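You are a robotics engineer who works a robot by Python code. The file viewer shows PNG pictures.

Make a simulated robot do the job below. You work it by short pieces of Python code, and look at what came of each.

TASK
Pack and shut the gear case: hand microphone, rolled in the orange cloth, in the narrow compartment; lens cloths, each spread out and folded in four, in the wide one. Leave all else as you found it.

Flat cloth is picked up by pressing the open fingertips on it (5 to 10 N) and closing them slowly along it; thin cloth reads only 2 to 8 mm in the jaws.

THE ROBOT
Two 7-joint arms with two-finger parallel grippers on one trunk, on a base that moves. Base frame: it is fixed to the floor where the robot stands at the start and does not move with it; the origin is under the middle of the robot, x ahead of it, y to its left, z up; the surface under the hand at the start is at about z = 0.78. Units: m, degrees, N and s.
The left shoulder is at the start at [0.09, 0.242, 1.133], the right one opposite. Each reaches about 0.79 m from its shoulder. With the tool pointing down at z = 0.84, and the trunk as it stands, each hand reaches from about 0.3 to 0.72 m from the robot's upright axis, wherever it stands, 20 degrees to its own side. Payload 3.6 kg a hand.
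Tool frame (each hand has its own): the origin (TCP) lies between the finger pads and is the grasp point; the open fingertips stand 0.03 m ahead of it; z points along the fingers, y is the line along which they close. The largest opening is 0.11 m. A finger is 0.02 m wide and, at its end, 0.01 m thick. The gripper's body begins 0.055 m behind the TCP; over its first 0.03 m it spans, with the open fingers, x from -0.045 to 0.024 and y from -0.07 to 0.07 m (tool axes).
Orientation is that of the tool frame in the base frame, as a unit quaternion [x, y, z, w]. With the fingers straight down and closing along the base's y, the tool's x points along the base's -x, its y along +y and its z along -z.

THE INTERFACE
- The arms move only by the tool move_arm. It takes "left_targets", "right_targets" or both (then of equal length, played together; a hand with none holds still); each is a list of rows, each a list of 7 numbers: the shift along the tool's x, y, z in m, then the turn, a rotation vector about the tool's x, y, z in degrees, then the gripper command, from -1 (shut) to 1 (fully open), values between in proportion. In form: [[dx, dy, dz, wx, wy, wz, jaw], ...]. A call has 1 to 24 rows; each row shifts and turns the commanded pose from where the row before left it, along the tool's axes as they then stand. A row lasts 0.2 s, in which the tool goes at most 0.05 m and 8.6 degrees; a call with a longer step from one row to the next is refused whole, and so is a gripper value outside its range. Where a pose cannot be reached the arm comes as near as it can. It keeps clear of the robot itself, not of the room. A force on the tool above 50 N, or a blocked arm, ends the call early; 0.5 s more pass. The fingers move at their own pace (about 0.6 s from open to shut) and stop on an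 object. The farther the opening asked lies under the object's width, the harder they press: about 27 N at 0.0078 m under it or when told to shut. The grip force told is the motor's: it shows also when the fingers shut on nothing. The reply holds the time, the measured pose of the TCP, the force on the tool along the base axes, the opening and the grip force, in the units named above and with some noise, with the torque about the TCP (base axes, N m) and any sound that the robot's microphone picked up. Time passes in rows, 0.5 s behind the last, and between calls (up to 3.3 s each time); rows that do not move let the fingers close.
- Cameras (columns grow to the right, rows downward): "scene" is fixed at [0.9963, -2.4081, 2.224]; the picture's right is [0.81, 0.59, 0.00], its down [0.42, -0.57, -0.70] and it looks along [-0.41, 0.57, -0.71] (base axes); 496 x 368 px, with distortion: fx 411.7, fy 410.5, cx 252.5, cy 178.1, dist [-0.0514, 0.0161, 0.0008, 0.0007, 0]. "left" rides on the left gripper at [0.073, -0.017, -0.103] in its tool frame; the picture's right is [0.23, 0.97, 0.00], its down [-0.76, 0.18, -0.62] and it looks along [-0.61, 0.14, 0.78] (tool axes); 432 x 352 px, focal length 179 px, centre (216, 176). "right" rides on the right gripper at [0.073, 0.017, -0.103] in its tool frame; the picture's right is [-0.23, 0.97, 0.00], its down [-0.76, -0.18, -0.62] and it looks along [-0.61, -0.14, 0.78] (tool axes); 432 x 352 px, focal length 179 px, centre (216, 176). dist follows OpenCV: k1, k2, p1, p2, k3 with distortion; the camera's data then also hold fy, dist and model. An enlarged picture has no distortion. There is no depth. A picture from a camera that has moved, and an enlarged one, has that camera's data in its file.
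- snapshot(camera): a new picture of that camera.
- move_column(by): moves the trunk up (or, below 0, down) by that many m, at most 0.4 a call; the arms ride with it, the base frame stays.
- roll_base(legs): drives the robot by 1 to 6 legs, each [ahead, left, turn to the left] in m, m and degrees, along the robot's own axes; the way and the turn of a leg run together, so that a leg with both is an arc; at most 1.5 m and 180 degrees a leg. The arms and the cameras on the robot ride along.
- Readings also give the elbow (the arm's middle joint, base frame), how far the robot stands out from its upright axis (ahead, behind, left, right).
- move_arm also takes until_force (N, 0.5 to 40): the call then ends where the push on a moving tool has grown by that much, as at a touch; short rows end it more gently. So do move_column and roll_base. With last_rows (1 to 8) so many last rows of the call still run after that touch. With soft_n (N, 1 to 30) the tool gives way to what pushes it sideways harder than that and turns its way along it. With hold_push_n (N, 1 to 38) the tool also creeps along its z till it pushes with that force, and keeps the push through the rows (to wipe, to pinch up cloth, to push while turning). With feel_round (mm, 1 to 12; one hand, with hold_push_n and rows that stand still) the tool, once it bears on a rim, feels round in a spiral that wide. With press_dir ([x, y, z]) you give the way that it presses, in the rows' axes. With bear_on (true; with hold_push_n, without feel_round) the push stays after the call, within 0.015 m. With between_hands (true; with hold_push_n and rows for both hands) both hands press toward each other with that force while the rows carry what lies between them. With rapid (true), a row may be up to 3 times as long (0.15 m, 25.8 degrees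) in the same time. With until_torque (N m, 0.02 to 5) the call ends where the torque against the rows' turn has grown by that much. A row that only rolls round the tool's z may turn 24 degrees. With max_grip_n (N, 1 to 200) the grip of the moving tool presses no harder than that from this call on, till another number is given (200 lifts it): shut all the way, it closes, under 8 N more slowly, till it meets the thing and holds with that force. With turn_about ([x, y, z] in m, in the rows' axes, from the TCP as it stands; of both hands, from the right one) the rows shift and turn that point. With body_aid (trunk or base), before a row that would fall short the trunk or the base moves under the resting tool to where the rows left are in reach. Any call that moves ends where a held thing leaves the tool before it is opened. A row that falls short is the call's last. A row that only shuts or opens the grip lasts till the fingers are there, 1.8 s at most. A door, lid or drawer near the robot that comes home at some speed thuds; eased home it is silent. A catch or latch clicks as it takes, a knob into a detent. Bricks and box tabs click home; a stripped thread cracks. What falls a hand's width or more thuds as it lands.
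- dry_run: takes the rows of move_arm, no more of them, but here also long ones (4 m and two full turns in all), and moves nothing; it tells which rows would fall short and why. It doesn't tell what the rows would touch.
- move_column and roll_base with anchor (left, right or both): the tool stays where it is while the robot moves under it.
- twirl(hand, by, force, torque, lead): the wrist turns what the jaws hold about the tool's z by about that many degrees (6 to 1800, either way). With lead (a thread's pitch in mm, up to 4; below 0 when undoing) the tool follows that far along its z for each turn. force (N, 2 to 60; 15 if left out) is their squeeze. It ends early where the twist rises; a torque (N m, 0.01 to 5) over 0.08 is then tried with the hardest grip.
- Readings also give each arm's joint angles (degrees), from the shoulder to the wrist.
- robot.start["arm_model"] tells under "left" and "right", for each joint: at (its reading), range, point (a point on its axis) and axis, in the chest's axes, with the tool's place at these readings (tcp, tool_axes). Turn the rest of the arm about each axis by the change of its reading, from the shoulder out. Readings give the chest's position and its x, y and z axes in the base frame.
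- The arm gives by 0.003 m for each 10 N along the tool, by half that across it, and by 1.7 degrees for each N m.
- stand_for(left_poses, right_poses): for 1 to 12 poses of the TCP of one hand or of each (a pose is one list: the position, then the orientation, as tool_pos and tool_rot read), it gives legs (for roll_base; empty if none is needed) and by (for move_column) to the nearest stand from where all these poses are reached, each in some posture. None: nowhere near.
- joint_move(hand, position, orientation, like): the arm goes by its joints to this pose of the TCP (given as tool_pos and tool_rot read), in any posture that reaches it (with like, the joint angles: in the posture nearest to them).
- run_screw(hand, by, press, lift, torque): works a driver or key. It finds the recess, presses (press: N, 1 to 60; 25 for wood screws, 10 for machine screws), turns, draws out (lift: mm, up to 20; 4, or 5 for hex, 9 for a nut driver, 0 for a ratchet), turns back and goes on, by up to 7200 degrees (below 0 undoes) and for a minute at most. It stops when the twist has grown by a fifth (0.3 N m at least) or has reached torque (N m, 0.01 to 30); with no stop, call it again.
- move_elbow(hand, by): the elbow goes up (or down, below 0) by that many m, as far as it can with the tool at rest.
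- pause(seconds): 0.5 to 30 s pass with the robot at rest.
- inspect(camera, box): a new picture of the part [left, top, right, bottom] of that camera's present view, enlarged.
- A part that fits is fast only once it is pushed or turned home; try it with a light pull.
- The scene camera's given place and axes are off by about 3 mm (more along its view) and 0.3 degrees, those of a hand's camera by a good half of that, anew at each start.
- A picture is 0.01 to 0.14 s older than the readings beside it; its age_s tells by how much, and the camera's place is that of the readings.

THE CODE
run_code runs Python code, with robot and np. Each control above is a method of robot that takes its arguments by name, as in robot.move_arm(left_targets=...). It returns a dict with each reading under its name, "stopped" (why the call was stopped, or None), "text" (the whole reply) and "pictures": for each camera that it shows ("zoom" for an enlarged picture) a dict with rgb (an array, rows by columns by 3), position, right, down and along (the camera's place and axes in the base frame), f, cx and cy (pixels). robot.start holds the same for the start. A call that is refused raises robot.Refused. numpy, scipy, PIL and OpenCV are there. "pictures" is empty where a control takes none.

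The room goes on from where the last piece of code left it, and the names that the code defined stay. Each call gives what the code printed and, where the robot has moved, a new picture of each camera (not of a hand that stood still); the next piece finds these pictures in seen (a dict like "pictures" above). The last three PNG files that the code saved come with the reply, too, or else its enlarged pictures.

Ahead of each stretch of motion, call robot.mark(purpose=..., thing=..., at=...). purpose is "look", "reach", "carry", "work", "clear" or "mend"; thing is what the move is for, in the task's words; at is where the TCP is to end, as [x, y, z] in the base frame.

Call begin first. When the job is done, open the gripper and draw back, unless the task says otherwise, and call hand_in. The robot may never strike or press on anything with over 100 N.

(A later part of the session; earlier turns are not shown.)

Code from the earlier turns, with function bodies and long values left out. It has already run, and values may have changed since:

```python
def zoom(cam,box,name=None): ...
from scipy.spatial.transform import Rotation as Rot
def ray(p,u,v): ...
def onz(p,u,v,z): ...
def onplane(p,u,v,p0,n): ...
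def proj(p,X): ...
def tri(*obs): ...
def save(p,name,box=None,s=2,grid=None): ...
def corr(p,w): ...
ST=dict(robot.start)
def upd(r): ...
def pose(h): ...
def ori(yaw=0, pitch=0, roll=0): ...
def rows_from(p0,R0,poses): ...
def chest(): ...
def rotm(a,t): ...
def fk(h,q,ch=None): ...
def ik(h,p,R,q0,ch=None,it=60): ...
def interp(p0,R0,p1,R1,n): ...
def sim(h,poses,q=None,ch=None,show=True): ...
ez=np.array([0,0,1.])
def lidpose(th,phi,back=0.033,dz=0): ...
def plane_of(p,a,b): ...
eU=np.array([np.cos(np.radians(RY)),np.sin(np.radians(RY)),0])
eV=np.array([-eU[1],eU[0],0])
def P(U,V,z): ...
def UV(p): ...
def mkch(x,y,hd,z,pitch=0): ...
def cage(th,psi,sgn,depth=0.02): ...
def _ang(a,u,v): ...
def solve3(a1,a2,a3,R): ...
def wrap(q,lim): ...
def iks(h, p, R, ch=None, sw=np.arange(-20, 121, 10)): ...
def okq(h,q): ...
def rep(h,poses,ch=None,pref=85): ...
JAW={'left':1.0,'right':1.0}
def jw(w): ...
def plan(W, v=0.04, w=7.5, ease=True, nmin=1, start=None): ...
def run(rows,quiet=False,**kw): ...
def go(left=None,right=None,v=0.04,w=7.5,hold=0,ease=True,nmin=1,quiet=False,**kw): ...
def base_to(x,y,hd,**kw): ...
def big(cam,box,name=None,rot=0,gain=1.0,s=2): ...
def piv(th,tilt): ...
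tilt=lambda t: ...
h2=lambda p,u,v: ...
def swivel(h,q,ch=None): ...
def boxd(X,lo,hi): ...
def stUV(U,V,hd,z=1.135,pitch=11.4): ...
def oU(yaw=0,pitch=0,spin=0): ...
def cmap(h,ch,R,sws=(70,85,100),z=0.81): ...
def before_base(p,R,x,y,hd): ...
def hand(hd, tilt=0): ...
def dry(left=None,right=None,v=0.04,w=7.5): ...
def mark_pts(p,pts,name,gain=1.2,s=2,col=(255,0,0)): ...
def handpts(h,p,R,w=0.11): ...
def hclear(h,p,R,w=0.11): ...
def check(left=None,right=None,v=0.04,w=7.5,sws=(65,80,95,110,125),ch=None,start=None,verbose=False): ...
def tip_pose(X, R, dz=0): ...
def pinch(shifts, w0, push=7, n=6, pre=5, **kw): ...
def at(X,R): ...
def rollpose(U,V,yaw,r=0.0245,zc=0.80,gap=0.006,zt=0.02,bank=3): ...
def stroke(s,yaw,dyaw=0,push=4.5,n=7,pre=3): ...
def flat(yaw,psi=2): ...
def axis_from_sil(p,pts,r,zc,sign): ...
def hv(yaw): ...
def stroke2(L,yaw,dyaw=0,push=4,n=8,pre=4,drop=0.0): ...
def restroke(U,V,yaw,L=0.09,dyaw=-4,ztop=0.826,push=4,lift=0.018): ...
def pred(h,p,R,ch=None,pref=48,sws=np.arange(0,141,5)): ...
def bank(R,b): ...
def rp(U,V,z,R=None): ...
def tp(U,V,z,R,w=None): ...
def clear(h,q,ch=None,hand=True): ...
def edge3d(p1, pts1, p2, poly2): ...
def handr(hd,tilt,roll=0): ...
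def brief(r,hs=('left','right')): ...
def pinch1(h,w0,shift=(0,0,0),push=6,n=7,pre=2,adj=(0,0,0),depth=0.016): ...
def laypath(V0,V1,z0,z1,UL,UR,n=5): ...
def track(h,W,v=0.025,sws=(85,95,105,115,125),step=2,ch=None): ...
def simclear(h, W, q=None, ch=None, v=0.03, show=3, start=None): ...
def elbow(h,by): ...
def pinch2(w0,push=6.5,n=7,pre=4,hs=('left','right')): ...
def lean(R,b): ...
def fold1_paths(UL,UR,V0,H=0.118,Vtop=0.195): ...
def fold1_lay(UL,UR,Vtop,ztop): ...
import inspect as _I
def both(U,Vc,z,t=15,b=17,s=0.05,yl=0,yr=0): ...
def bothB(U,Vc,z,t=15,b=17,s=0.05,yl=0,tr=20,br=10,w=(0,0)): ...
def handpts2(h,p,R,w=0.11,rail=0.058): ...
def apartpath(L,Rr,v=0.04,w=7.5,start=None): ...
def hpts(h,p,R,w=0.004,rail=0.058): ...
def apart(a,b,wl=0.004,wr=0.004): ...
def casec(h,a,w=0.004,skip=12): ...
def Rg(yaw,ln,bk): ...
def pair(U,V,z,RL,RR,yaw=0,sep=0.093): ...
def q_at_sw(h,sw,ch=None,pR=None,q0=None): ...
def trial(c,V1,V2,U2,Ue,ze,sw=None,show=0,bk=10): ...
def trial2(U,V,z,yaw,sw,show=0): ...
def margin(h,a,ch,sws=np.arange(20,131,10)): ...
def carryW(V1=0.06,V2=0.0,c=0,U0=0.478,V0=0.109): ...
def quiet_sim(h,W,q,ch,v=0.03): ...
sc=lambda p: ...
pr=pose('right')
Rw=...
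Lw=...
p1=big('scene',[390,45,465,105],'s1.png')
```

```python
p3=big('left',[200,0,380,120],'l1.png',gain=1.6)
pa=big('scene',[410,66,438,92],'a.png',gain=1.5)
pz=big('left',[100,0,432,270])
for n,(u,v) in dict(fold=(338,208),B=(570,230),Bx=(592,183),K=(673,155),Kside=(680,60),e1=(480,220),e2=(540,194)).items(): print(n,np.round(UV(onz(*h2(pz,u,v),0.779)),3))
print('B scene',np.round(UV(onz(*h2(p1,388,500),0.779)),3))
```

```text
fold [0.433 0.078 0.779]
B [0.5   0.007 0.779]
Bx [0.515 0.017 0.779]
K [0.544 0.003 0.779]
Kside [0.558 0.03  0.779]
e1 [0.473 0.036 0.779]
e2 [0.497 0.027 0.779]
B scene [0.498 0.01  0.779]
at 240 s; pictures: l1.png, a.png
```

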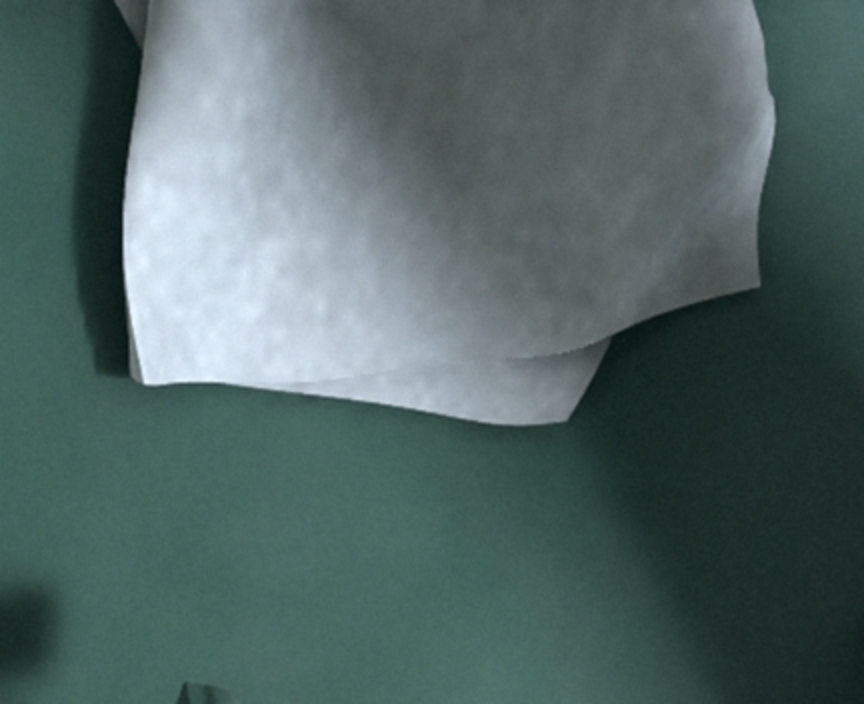

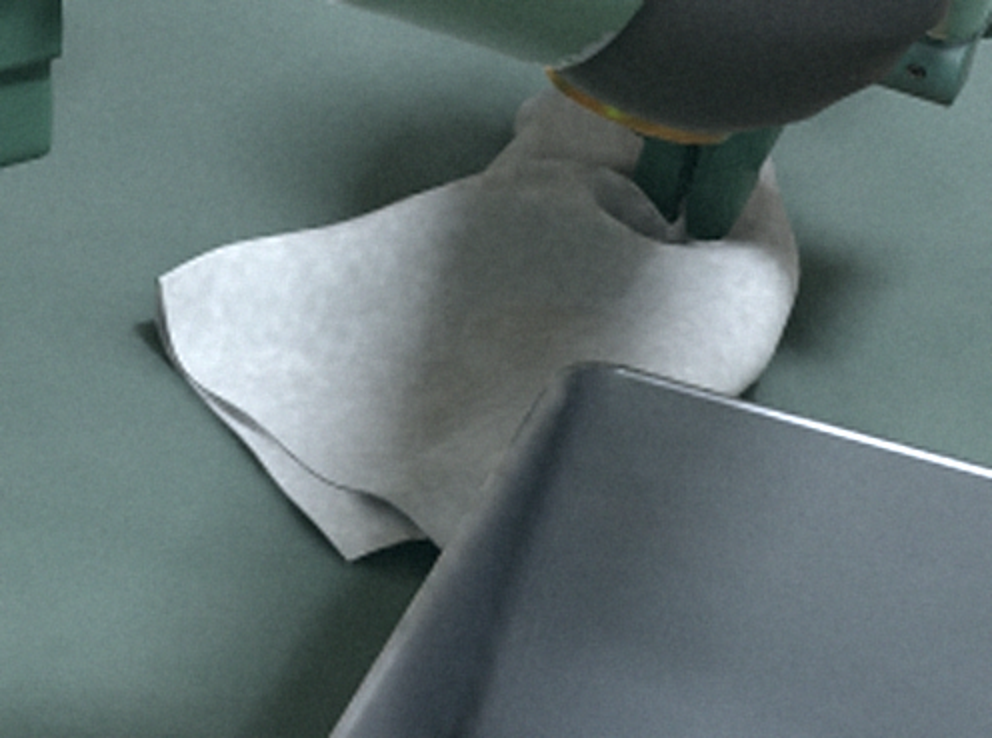

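```python
Rw1=[tp(0.545,0.212,0.797,Rg(86,22,0),0)]
Rw2=[tp(0.545,0.205,0.825,Rg(84,22,0),0.028),tp(0.555,0.13,0.845,hand(74,19),0.031),tp(0.558,0.05,0.825,hand(66,16),0.031)]
pl=pose('left')
apartpath([(pl[0],pl[1],None)]*4,Rw1+Rw2,v=0.03);print([round(casec('right',b,0.03),3) for b in Rw2]);simclear('right',Rw1+Rw2,show=4)
if dry(None,Rw1+Rw2,v=0.03):
    robot.mark(purpose='mend',thing='grey lens cloth',at=[float(x) for x in Rw2[-1][0]])
    r1,_=plan({'right':Rw1},0.022)
    r2,_=plan({'right':Rw2},0.03,start={'right':Rw1[0][:2]})
    run({'right':r1['right']+[[0,0,0,0,0,0,jw(0.025)]]+[r[:6]+[max(r[6],jw(0.025))] for r in r2['right']]})
p1=big('scene',[390,45,465,105],'s1.png')
p3=big('left',[170,0,400,170],'l1.png',gain=1.5)
p2=big('right',[100,20,340,215],'r1.png',gain=1.4)
```

```text
apart [0.061 0.074 0.075 0.067 0.06  0.057 0.062 0.056 0.054]
[np.float64(0.166), np.float64(0.109), np.float64(0.034)]
   0 [0.54 0.18 0.83] err0.000 sw106 clr151 [  89   10  -96   73 -121   67   -5] [ 0.55 -0.17  1.06]
   4 [0.55 0.14 0.87] err0.000 sw109 clr170 [  96   17  -97   85 -124   74    7] [ 0.57 -0.21  1.1 ]
   8 [0.55 0.04 0.85] err0.000 sw107 clr255 [  96   32 -100  104 -131   78   22] [ 0.59 -0.28  1.1 ]
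right min clearance 130 mm max err 0.000 end swivel 107
  right tip [0.558  0.0505 0.826 ] F [-0.2, 0.6, -0.4] w 0.0308 g 0.1 q [  96   32 -100  104 -132   79   21] elb [ 0.585 -0.283  1.099]
at 243 s; pictures: scene, right, s1.png, l1.png, r1.png
```

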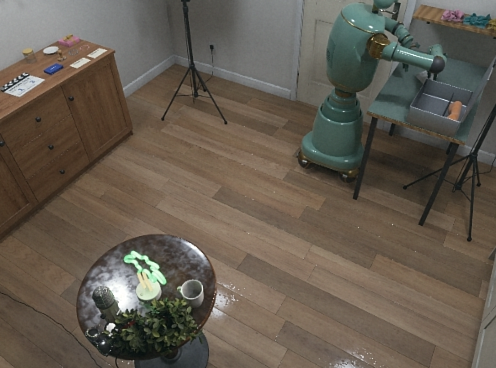

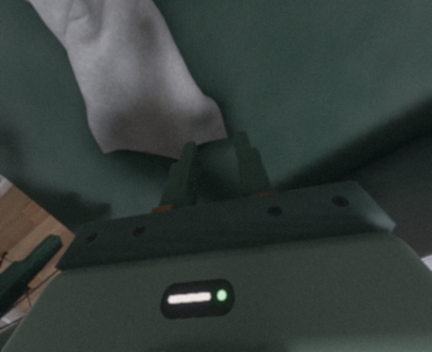

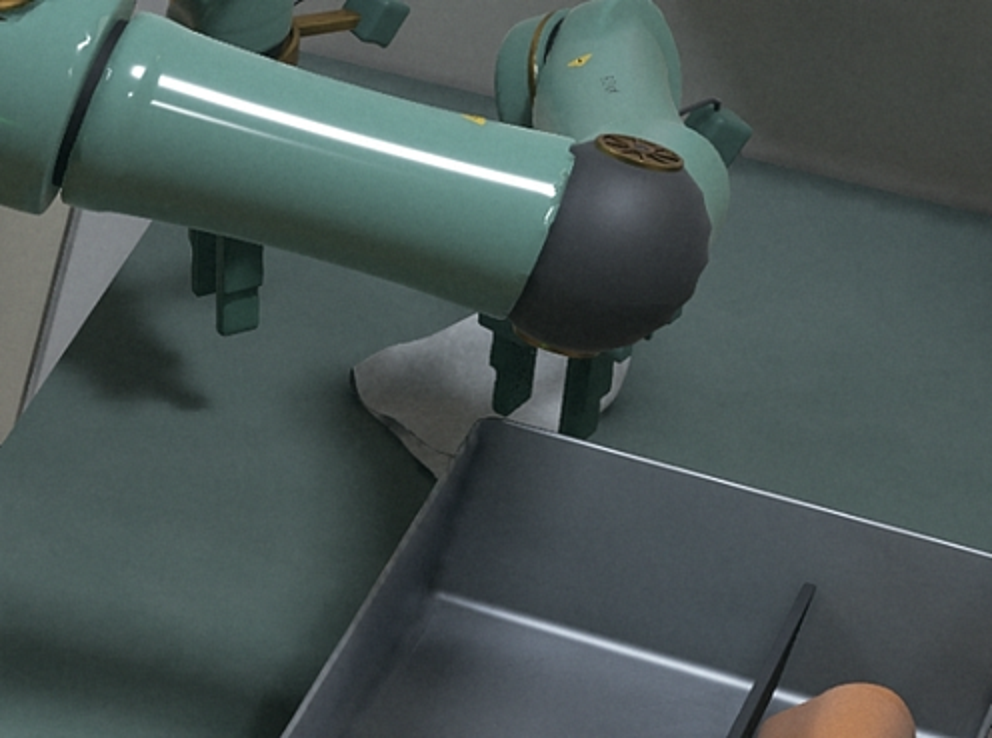

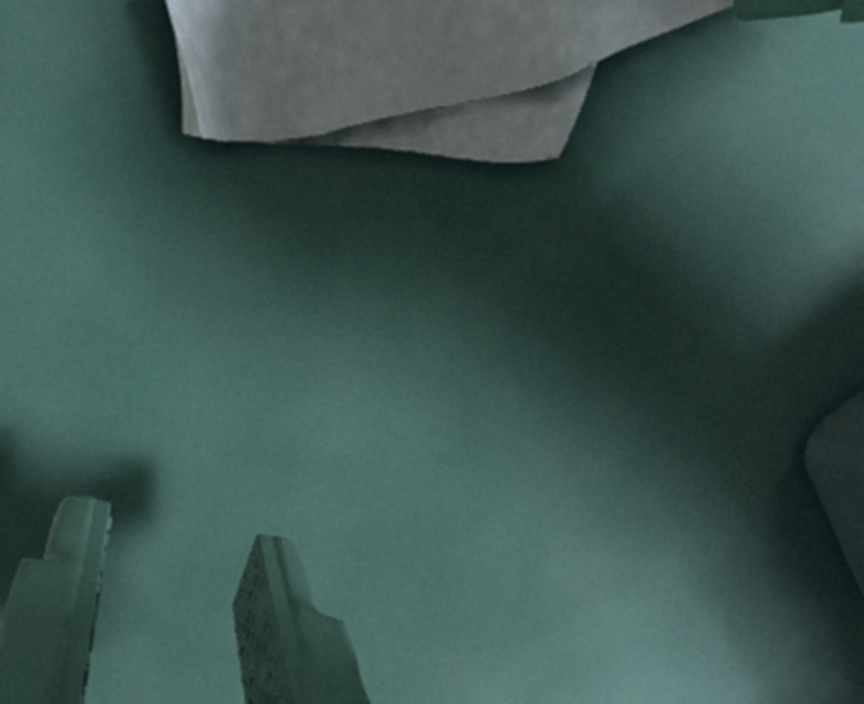

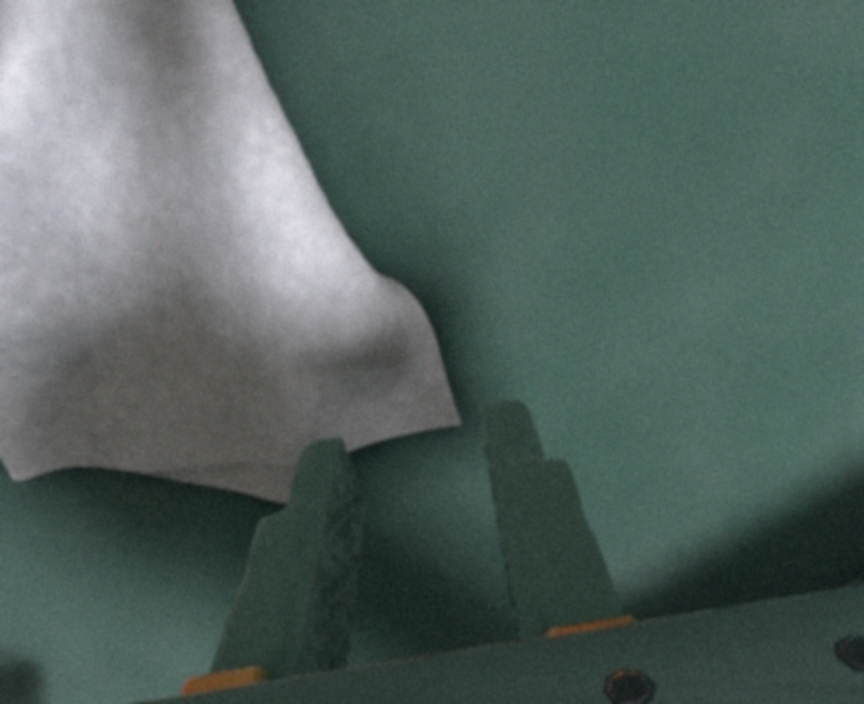

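```python
pl2=big('left',[280,0,432,124],'l1.png',gain=1.5)
for n,(u,v) in dict(K=(461,425),side=(438,335),side2=(405,285),front=(350,451)).items(): print(n,np.round(UV(onz(*h2(p2,u,v),0.779)),4))
for n,(u,v) in dict(B=(559,158),Bx=(596,63),fr=(730,8),Bf=(420,153),fold=(185,135)).items(): print('L',n,np.round(UV(onz(*h2(p3,u,v),0.779)),4))
```

```text
K [0.566  0.0435 0.779 ]
side [0.5752 0.0685 0.779 ]
side2 [0.5754 0.0847 0.779 ]
front [0.5335 0.0569 0.779 ]
L B [0.5196 0.0433 0.779 ]
L Bx [0.5361 0.0545 0.779 ]
L fr [0.5662 0.0417 0.779 ]
L Bf [0.4927 0.0689 0.779 ]
L fold [0.4499 0.1123 0.779 ]
at 243 s; pictures: l1.png
```

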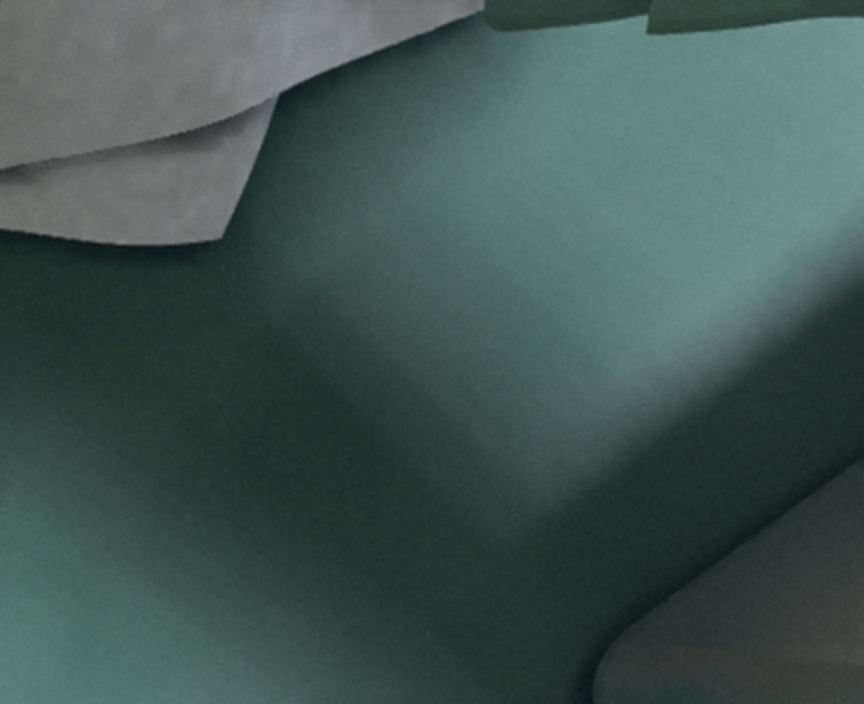

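```python
ZERO={}
def touch(h,w0,adj=(0,0,0),depth=0.016,f=3,hold=5):
    ZERO[h]=(np.array(ST[h+'_force'],float),np.array(ST[h+'_torque'],float))
    p,R=pose(h)
    go(**{h:[(p+np.array(adj)-ez*0.005,R,jw(w0)),(p+np.array(adj)-ez*depth,R,jw(w0))]},v=0.005,ease=False,until_force=f,quiet=True)
def load(h):
    p,R=pose(h);F=R.inv().apply(np.array(ST[h+'_force'])-ZERO[h][0]);Tq=R.inv().apply(np.array(ST[h+'_torque'])-ZERO[h][1])
    y=(Tq[0]+0.03*F[1])/F[2]
    print('  F tool',np.round(F,1),'T',np.round(Tq,3),'load at tool y = %.4f'%y,'(fingers at +-%.4f)'%(ST[h+'_gripper_width']/2+0.004),'tip',np.round(UV(p+R.apply([0,0,0.03])),4));return y
def press(h,w0,n=3,push=6):
    p,R=pose(h)
    return run({h:[[0,0,0,0,0,0,jw(w0)]]*n},quiet=True,hold_push_n=push,press_dir=[float(x) for x in R.inv().apply([0,0,-1])])
def closeup(h,w0,shift=(0,0,0),droll=None,push=6,n=7,pre=0):
    # droll: function of the opening giving the extra turn (degrees about the level heading axis), about the fingertips
    p,R=pose(h);tip0=p+R.apply([0,0,0.03]);ax=R.apply([1,0,0]);ax[2]=0;ax/=np.linalg.norm(ax);PO=[]
    for k in range(n):
        a=(k+1)/n;w=w0*(1-a);Rk=Rot.from_rotvec(ax*np.radians(droll(w) if droll else 0))*R
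        PO.append((at(tip0+np.array(shift)*a,Rk),Rk,jw(w)))
    rows=[[0,0,0,0,0,0,jw(w0)]]*pre+rows_from(p,R,PO)+[[0,0,0,0,0,0,-1]]*2
    return run({h:rows},hold_push_n=push,press_dir=[float(x) for x in R.inv().apply([0,0,-1])])
dirUV=lambda a:eU*np.cos(np.radians(a))+eV*np.sin(np.radians(a))
Rk=handr(68,16,3);Rw=[tp(0.5666,0.0605,0.789,Rk,0.031)]
print(casec('right',tp(0.56,0.0605,0.78,Rk,0.031)))
robot.mark(purpose='reach',thing='grey lens cloth corner',at=[float(x) for x in Rw[-1][0]])
if dry(None,Rw,v=0.02):
    go(None,Rw,v=0.02,quiet=True);touch('right',0.031);press('right',0.031);load('right')
    print(np.round(pose('right')[1].apply([0,1,0])@np.c_[eU,eV,ez],3))
p2=big('right',[150,80,290,195],'r1.png',gain=1.6)
```

```text
0.028884860697555144
STOPPED: stopped in row 4 (right hand): the force on the tool changed by as much as was asked; the commanded pose now l
  right tip [0.5667 0.0605 0.7818] F [-0.2, 0.1, 0.1] w 0.0308 g 0.1 q [  90   30 -100   96 -129   72   16] elb [ 0.581 -0.278  1.068] 
  F tool [ 1.7  0.1 -5.5] T [-0.085  0.017 -0.025] load at tool y = 0.0152 (fingers at +-0.0192) tip [0.5669 0.0602 0.7811]
[ 0.924 -0.378 -0.052]
at 246 s; pictures: scene, right, r1.png
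```

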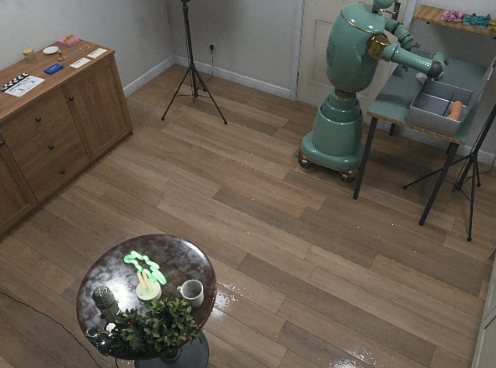

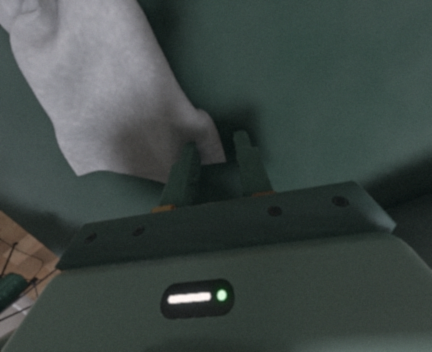

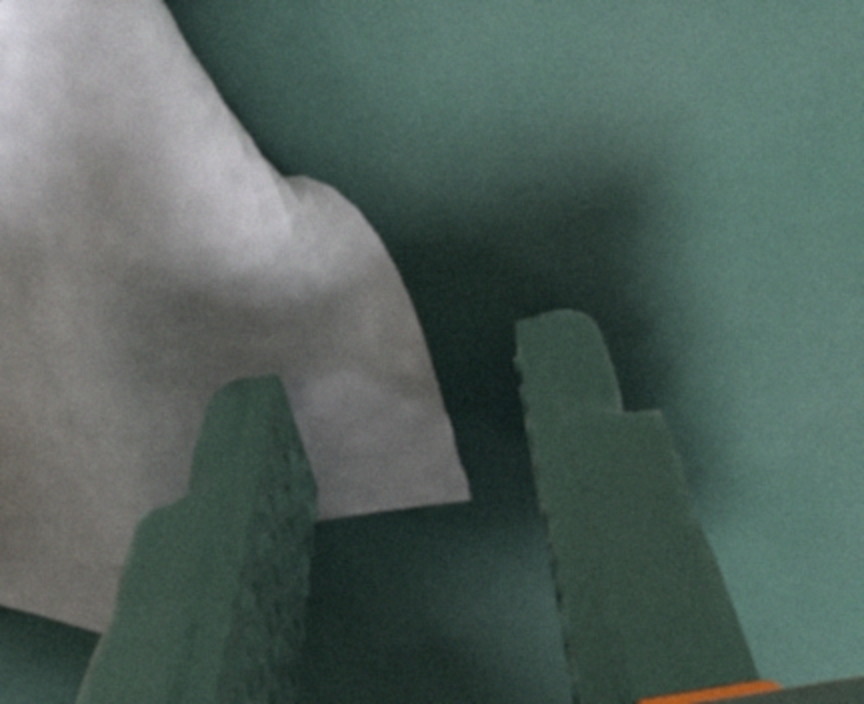

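```python
r=closeup('right',0.031,shift=dirUV(158)*0.012+dirUV(68)*0.002)
p2=big('right',[150,80,290,195],'r1.png',gain=1.6)
pl2=big('left',[280,0,432,124],'l1.png',gain=1.5)
```

```text
right tip [0.558  0.0655 0.7812] F [2.6, -0.9, 5.7] w 0.002 g 5.7 q [  90   29 -100   97 -131   73   18] elb [ 0.579 -0.272  1.068]
at 248 s; pictures: scene, right, r1.png, l1.png
```

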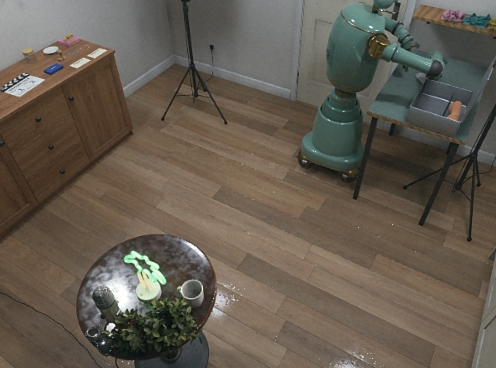

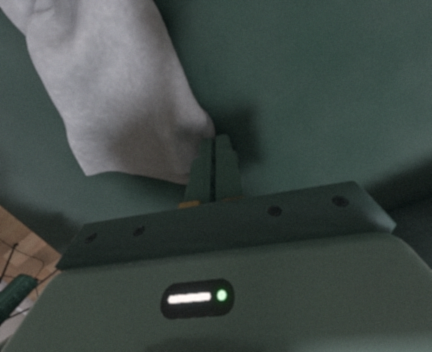

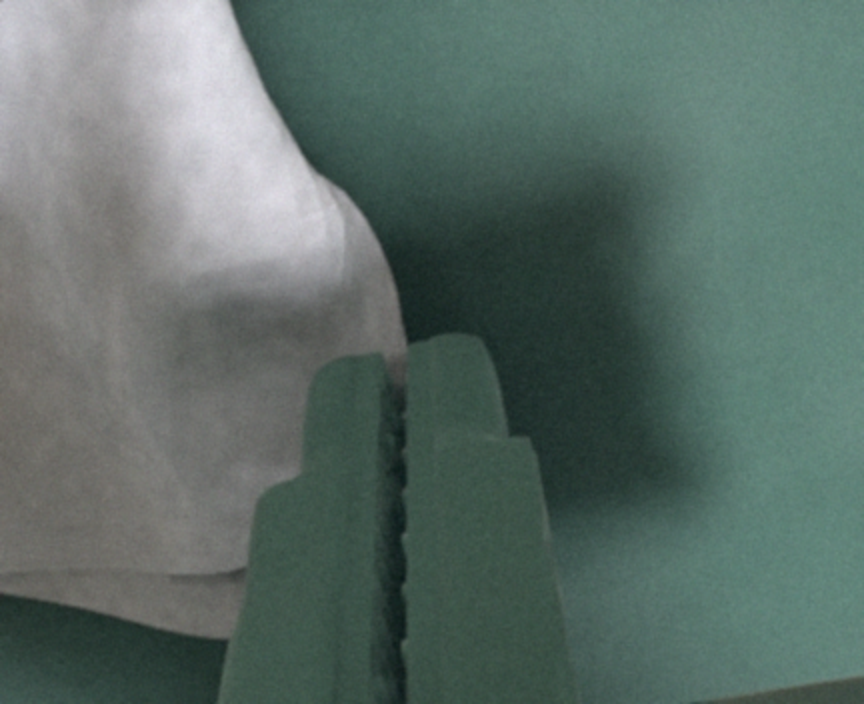

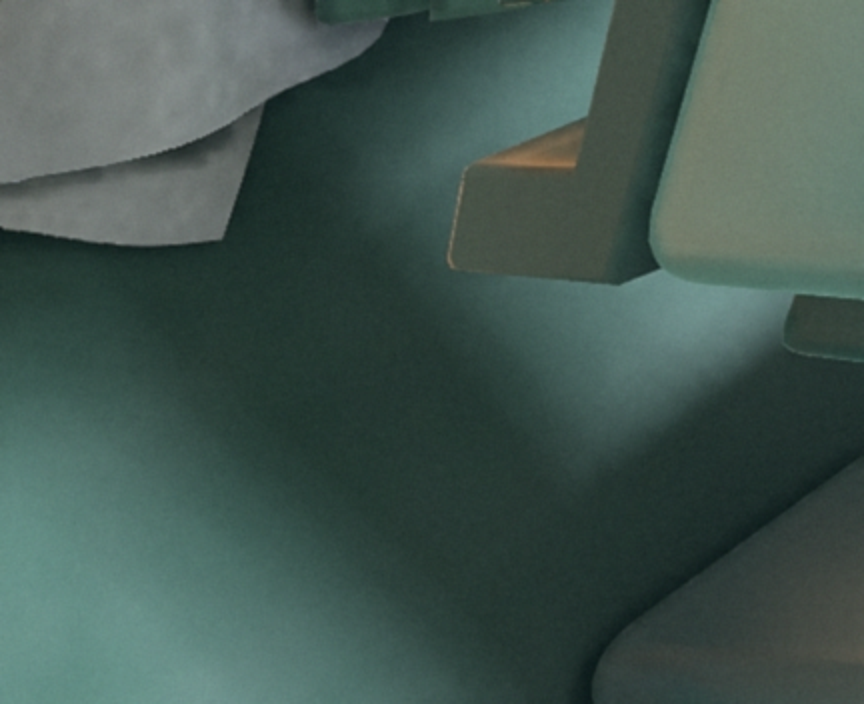

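```python
robot.mark(purpose='carry',thing='grey lens cloth corner',at=[float(x) for x in at(P(0.575,0.075,0.82),hand(74,17))])
Rw=[tp(0.570,0.072,0.812,hand(72,17),0)]
rows,_=plan({'right':Rw},0.015)
run({'right':[[0,0,0,0,0,0,-1]]+rows['right']})
p2=big('right',[150,80,290,195],'r1.png',gain=1.6)
pl2=big('left',[280,0,432,124],'l1.png',gain=1.5)
```

```text
right tip [0.5683 0.0728 0.8087] F [-0.2, 0.1, -0.5] w 0.0017 g 4.8 q [  93   29 -100   97 -129   74   13] elb [ 0.582 -0.269  1.086]
at 249 s; pictures: scene, right, r1.png, l1.png
```

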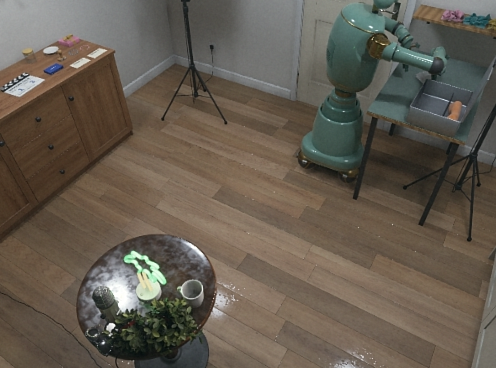

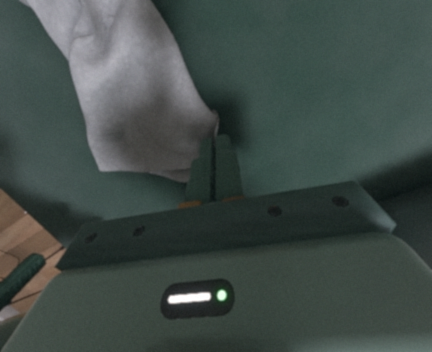

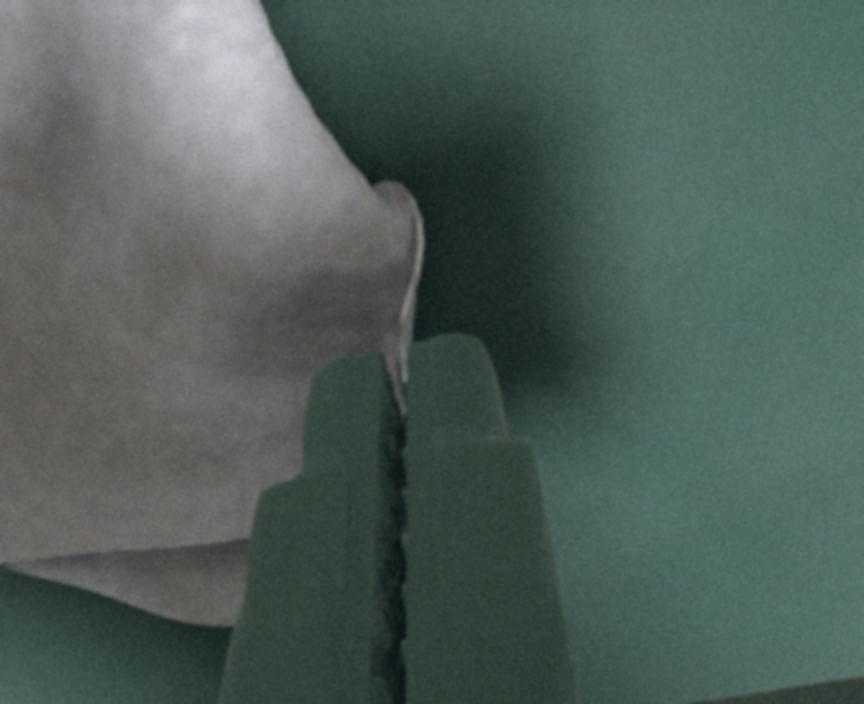

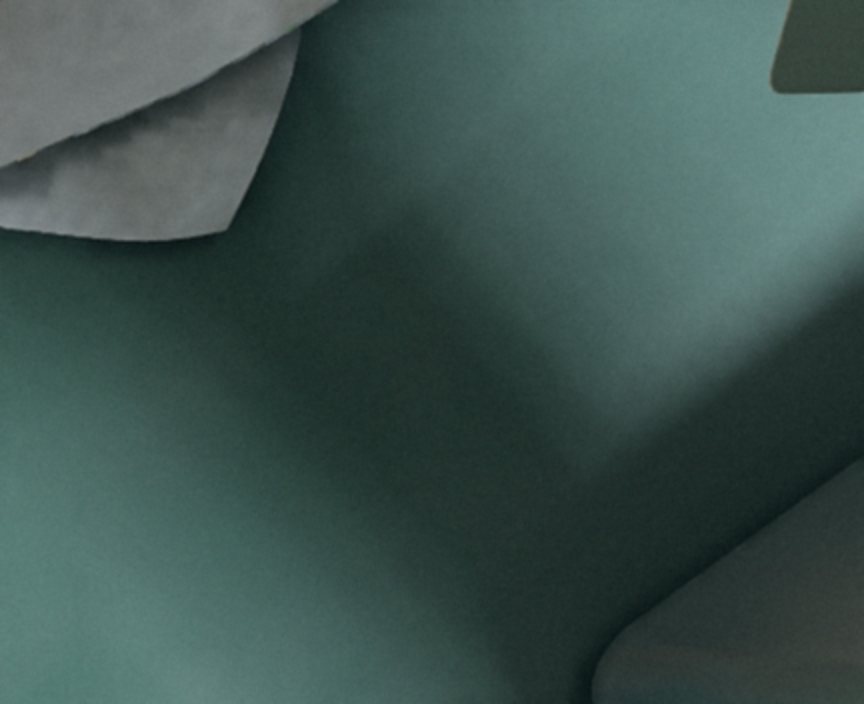

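```python
print(ST.get('text','')[:1500]);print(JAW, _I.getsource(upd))
print({k:v for k,v in ST.items() if 'right' in k})
```

```text
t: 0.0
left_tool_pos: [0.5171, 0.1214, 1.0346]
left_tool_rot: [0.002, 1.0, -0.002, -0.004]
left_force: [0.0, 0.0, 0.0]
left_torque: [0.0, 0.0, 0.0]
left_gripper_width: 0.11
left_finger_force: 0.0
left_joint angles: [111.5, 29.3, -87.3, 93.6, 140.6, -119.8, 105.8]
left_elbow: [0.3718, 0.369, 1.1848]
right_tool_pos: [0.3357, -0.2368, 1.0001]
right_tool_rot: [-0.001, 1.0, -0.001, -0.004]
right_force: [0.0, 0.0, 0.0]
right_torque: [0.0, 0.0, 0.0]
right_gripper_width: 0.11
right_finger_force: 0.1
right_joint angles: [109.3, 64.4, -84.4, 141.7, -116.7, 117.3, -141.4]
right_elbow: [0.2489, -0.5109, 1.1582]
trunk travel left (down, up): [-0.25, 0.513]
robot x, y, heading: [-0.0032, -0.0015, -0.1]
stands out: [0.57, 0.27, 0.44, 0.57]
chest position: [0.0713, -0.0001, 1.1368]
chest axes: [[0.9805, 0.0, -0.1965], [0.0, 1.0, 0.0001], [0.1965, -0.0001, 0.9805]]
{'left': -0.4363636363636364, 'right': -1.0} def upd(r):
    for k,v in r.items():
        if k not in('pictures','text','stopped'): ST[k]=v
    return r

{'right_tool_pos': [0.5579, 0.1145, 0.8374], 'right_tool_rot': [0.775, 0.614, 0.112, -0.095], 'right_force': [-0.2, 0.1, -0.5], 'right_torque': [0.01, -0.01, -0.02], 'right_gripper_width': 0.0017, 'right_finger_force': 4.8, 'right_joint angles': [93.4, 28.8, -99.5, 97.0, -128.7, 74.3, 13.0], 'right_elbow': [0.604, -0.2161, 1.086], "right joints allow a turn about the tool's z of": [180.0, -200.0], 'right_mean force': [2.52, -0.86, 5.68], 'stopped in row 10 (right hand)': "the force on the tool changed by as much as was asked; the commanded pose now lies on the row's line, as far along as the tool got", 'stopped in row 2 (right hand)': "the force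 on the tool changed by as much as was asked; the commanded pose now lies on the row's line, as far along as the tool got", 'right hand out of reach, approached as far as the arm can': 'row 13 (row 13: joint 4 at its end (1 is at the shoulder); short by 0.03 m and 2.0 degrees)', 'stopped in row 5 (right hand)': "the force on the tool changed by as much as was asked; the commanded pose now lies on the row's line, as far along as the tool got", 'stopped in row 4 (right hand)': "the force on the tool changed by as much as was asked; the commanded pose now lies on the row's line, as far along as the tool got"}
at 249 s; pictures: none, as the robot has not moved
```

```python
Rw=[tp(0.605,0.10,0.83,hand(80,19),0),tp(0.648,0.135,0.835,hand(88,20),0)]
Lw=[tp(0.43,0.045,0.832,hand(35,17),0.031),tp(0.495,0.045,0.812,hand(34,20),0.031)]
apartpath(Lw,Rw,v=0.025);qL=simclear('left',Lw,show=2);simclear('right',Rw,show=4)
g=tp(0.52,0.06,0.782,hand(34,20),0.031);print(apart(g,Rw[-1],0.031),casec('left',g,0.031));rep('left',[g],None,80)
print(dry(Lw,Rw,v=0.025))
```

```text
apart [0.075 0.078 0.073 0.068 0.061 0.058]
   0 [0.39 0.04 0.87] err0.000 sw93 clr63 [  74   12  -81  119  104 -138  -28] [0.23 0.27 0.99]
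   2 [0.45 0.04 0.85] err0.000 sw86 clr86 [  69    6  -78  107   93 -137  -39] [0.24 0.24 0.97]
   4 [0.49 0.04 0.84] err0.000 sw81 clr103 [  66    2  -75   97   82 -131  -51] [0.24 0.21 0.96]
left min clearance 63 mm max err 0.000 end swivel 81
   0 [0.58 0.07 0.84] err0.000 sw105 clr236 [  94   28  -99   94 -126   74    9] [ 0.58 -0.27  1.09]
   4 [0.65 0.12 0.86] err0.000 sw102 clr190 [  95   19  -96   66 -110   71  -28] [ 0.57 -0.22  1.09]
right min clearance 190 mm max err 0.000 end swivel 102
0.029989413606650406 0.06068064009937977
[0.511 0.054 0.81 ] d=0.470 sw 20..140 @80 q=[  65    1  -75   89   74 -120  -62] elbUV=[0.24 0.21 0.95]
True
at 249 s; pictures: scene
```

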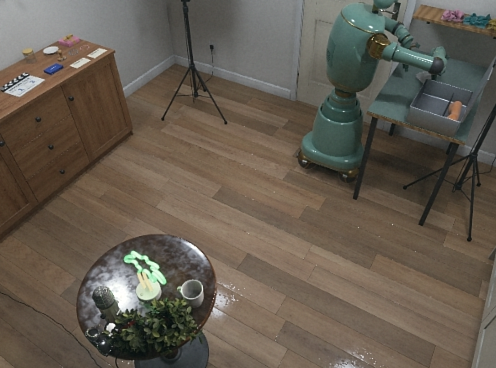

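```python
robot.mark(purpose='reach',thing='grey lens cloth corner',at=[float(x) for x in Lw[-1][0]])
go(Lw,Rw,v=0.025)
p1=big('scene',[400,45,475,105],'s1.png')
p3=big('left',[110,0,370,210],'l1.png',gain=1.5)
p2=big('right',[0,20,300,264],'r1.png',gain=1.4)
```

```text
left tip [0.4953 0.0454 0.8117] F [-0.2, 0.1, -0.4] w 0.0308 g 0.0 q [  67    2  -75   97   83 -131  -50] elb [0.246 0.216 0.959] clr 0.100
  right tip [0.6475 0.1349 0.8353] F [-0.3, -0.3, -0.4] w 0.0017 g 5.1 q [  95   19  -95   66 -110   72  -28] elb [ 0.57  -0.216  1.091]
at 251 s; pictures: scene, right, left, s1.png, l1.png, r1.png
```

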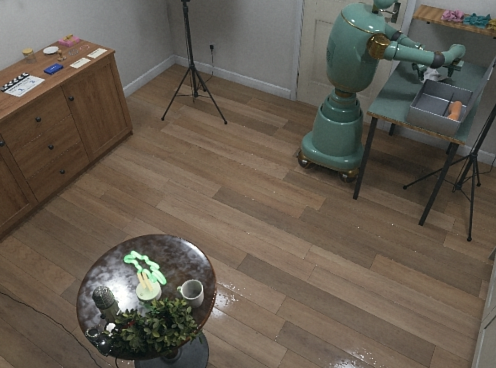

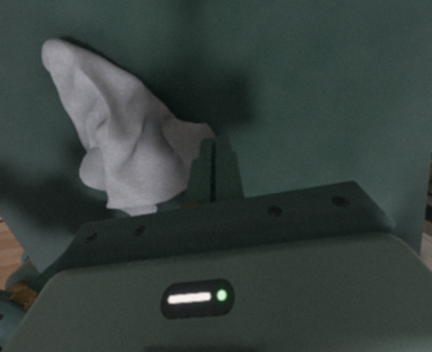

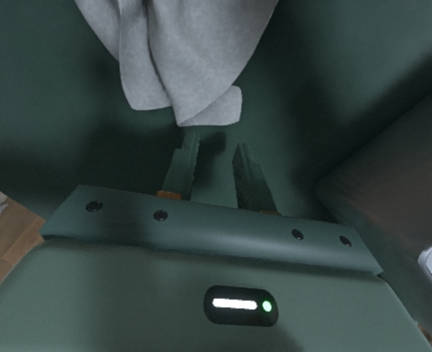

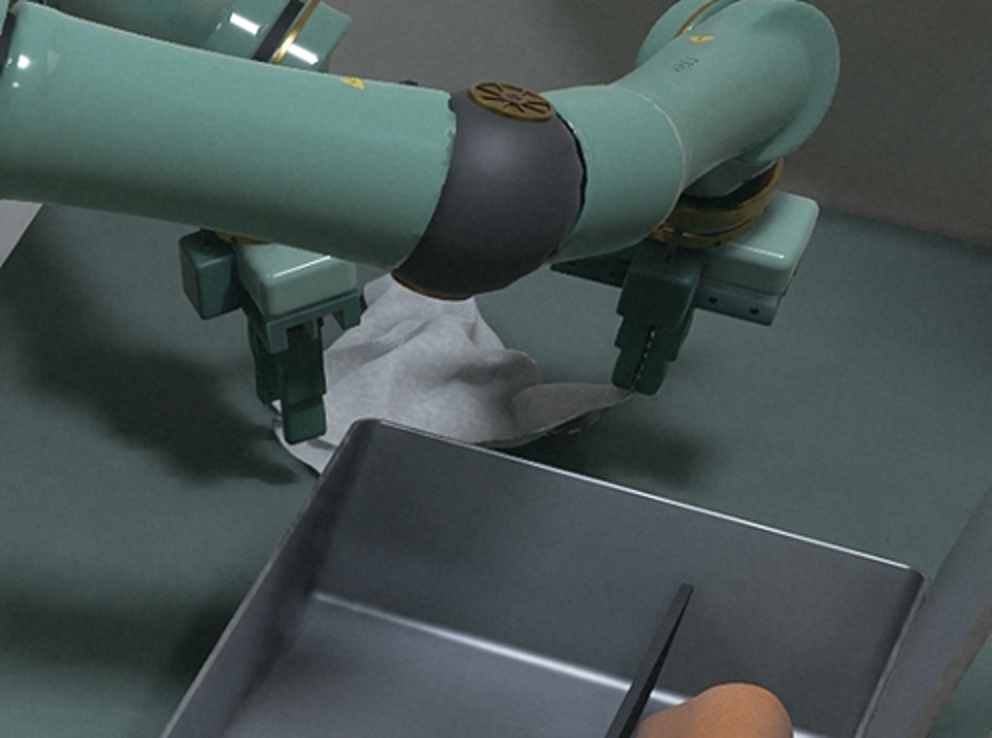

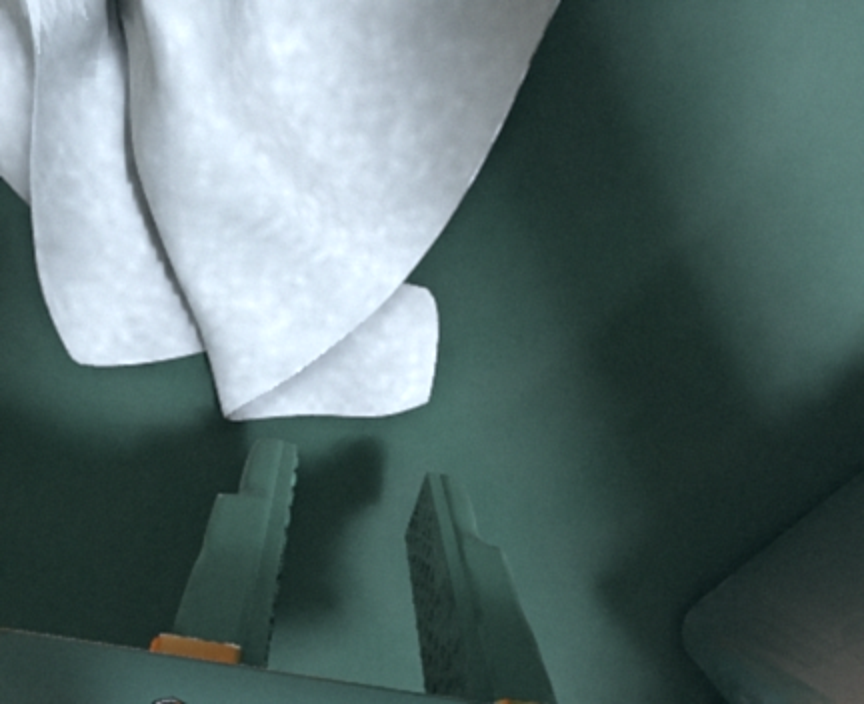

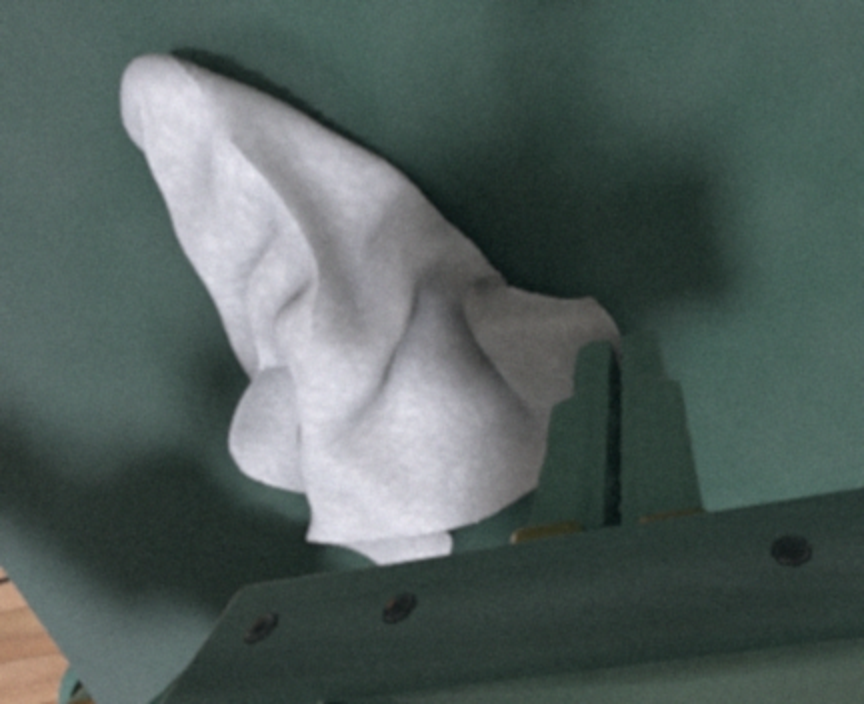

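```python
for n,(u,v,z) in dict(B=(429,403,.779),side=(438,330,.779),side2=(428,289,.779),cross=(405,283,.779),front=(380,416,.779),front2=(300,416,.779),fold=(225,415,.783),topedge=(320,358,.785)).items(): print('L',n,np.round(UV(onz(*h2(p3,u,v),z)),4))
pa=big('left',[160,60,270,150],'l1.png',gain=1.1)
```

```text
L B [0.5267 0.0422 0.779 ]
L side [0.5418 0.0556 0.779 ]
L side2 [0.5467 0.0656 0.779 ]
L cross [0.5429 0.0712 0.779 ]
L front [0.5134 0.0497 0.779 ]
L front2 [0.4962 0.0662 0.779 ]
L fold [0.481  0.0814 0.783 ]
L topedge [0.5115 0.0735 0.785 ]
at 251 s; pictures: l1.png
```

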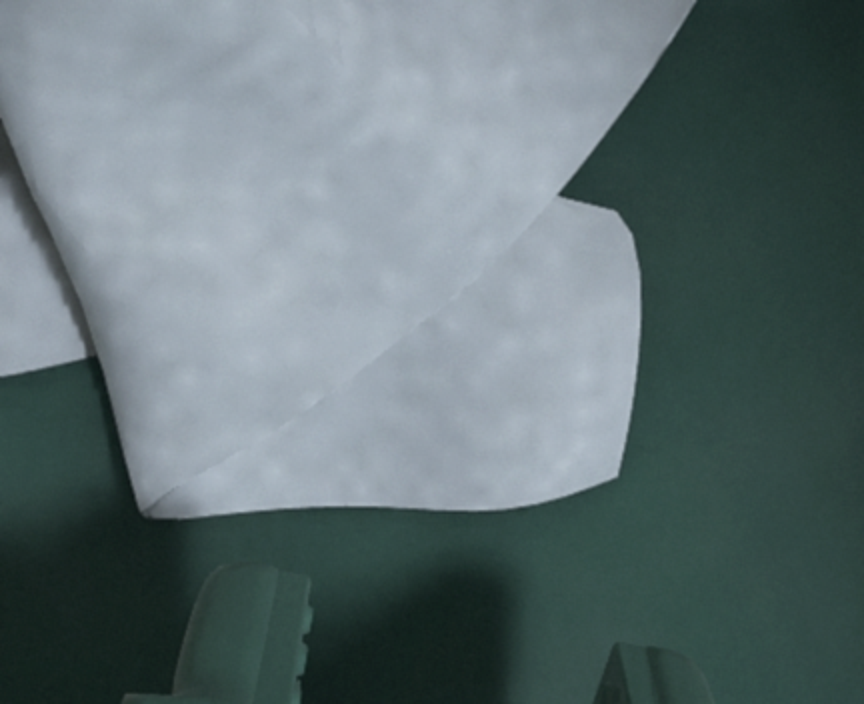

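```python
Rk=handr(42,18,2.3);Lw=[tp(0.522,0.05,0.798,Rk,0.031),tp(0.5314,0.0531,0.789,Rk,0.031)]
pr=pose('right');print(apart(tp(0.5314,0.0531,0.78,Rk,0.031),pr,0.031),casec('left',tp(0.5314,0.0531,0.78,Rk,0.031),0.031))
if dry(Lw,v=0.02):
    go(Lw,v=0.02,quiet=True);touch('left',0.031);press('left',0.031);load('left')
p3=big('left',[150,80,290,195],'l1.png',gain=1.3)
```

```text
0.016697915956922337 0.03449969509268652
STOPPED: stopped in row 4 (left hand): the force on the tool changed by as much as was asked; the commanded pose now li
  left tip [0.5311 0.0523 0.7807] F [0.2, 0.3, 0.3] w 0.0308 g 0.1 q [  67   -5  -75   80   77 -123  -54] elb [0.264 0.184 0.963] clr 0.112
  F tool [ 2.  -2.4 -6.9] T [-0.04  -0.207 -0.015] load at tool y = 0.0162 (fingers at +-0.0192) tip [0.5315 0.0523 0.7803]
at 254 s; pictures: scene, left, l1.png
```

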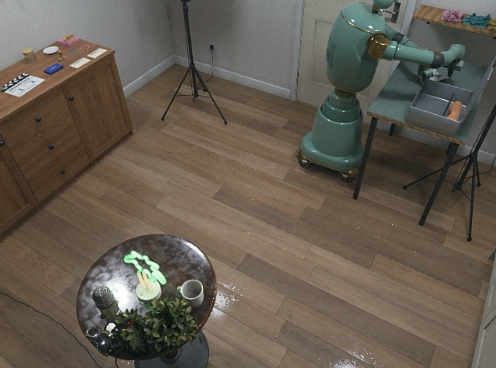

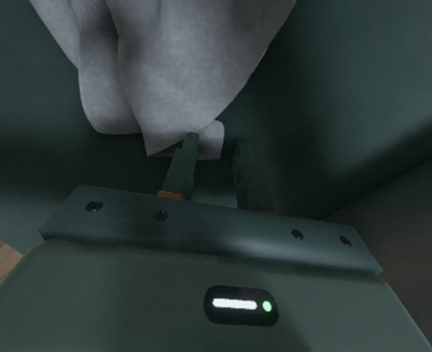

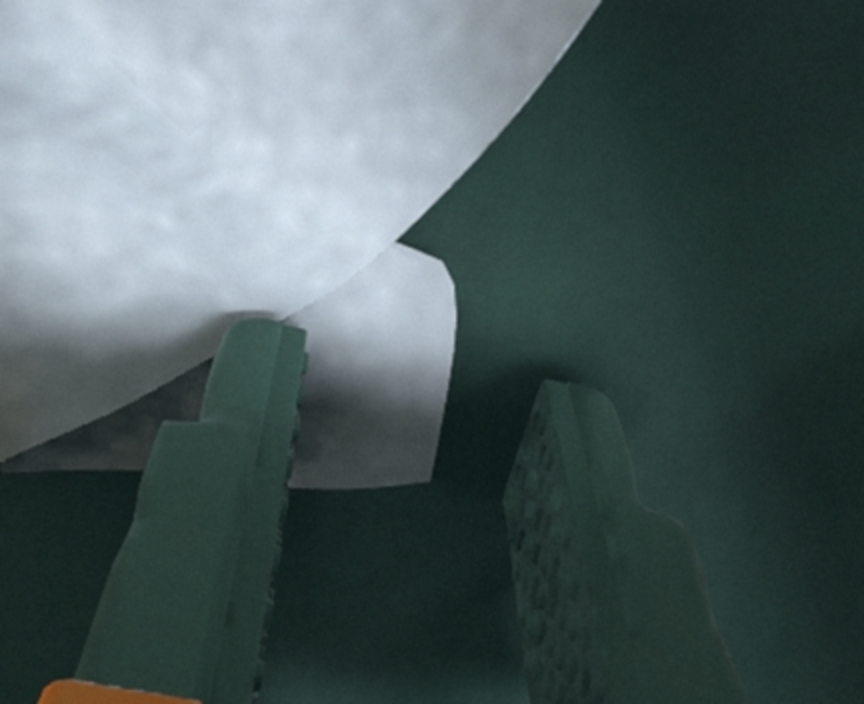

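```python
print(ZERO['left'],ST['left_force'],ST['left_torque'],ST['right_force'],ST['right_torque'])
p1=big('scene',[410,45,470,95],'s1.png')
p2=big('right',[0,100,300,352],'r1.png',gain=1.6)
```

```text
(array([-0.5, -0.4, -0.5]), array([ 0.09, -0.1 , -0.02])) [-2.2, 0.9, 6.8] [-0.09, 0.01, -0.01] [-0.1, 0.1, -0.5] [0.02, -0.01, -0.01]
at 254 s; pictures: s1.png, r1.png
```

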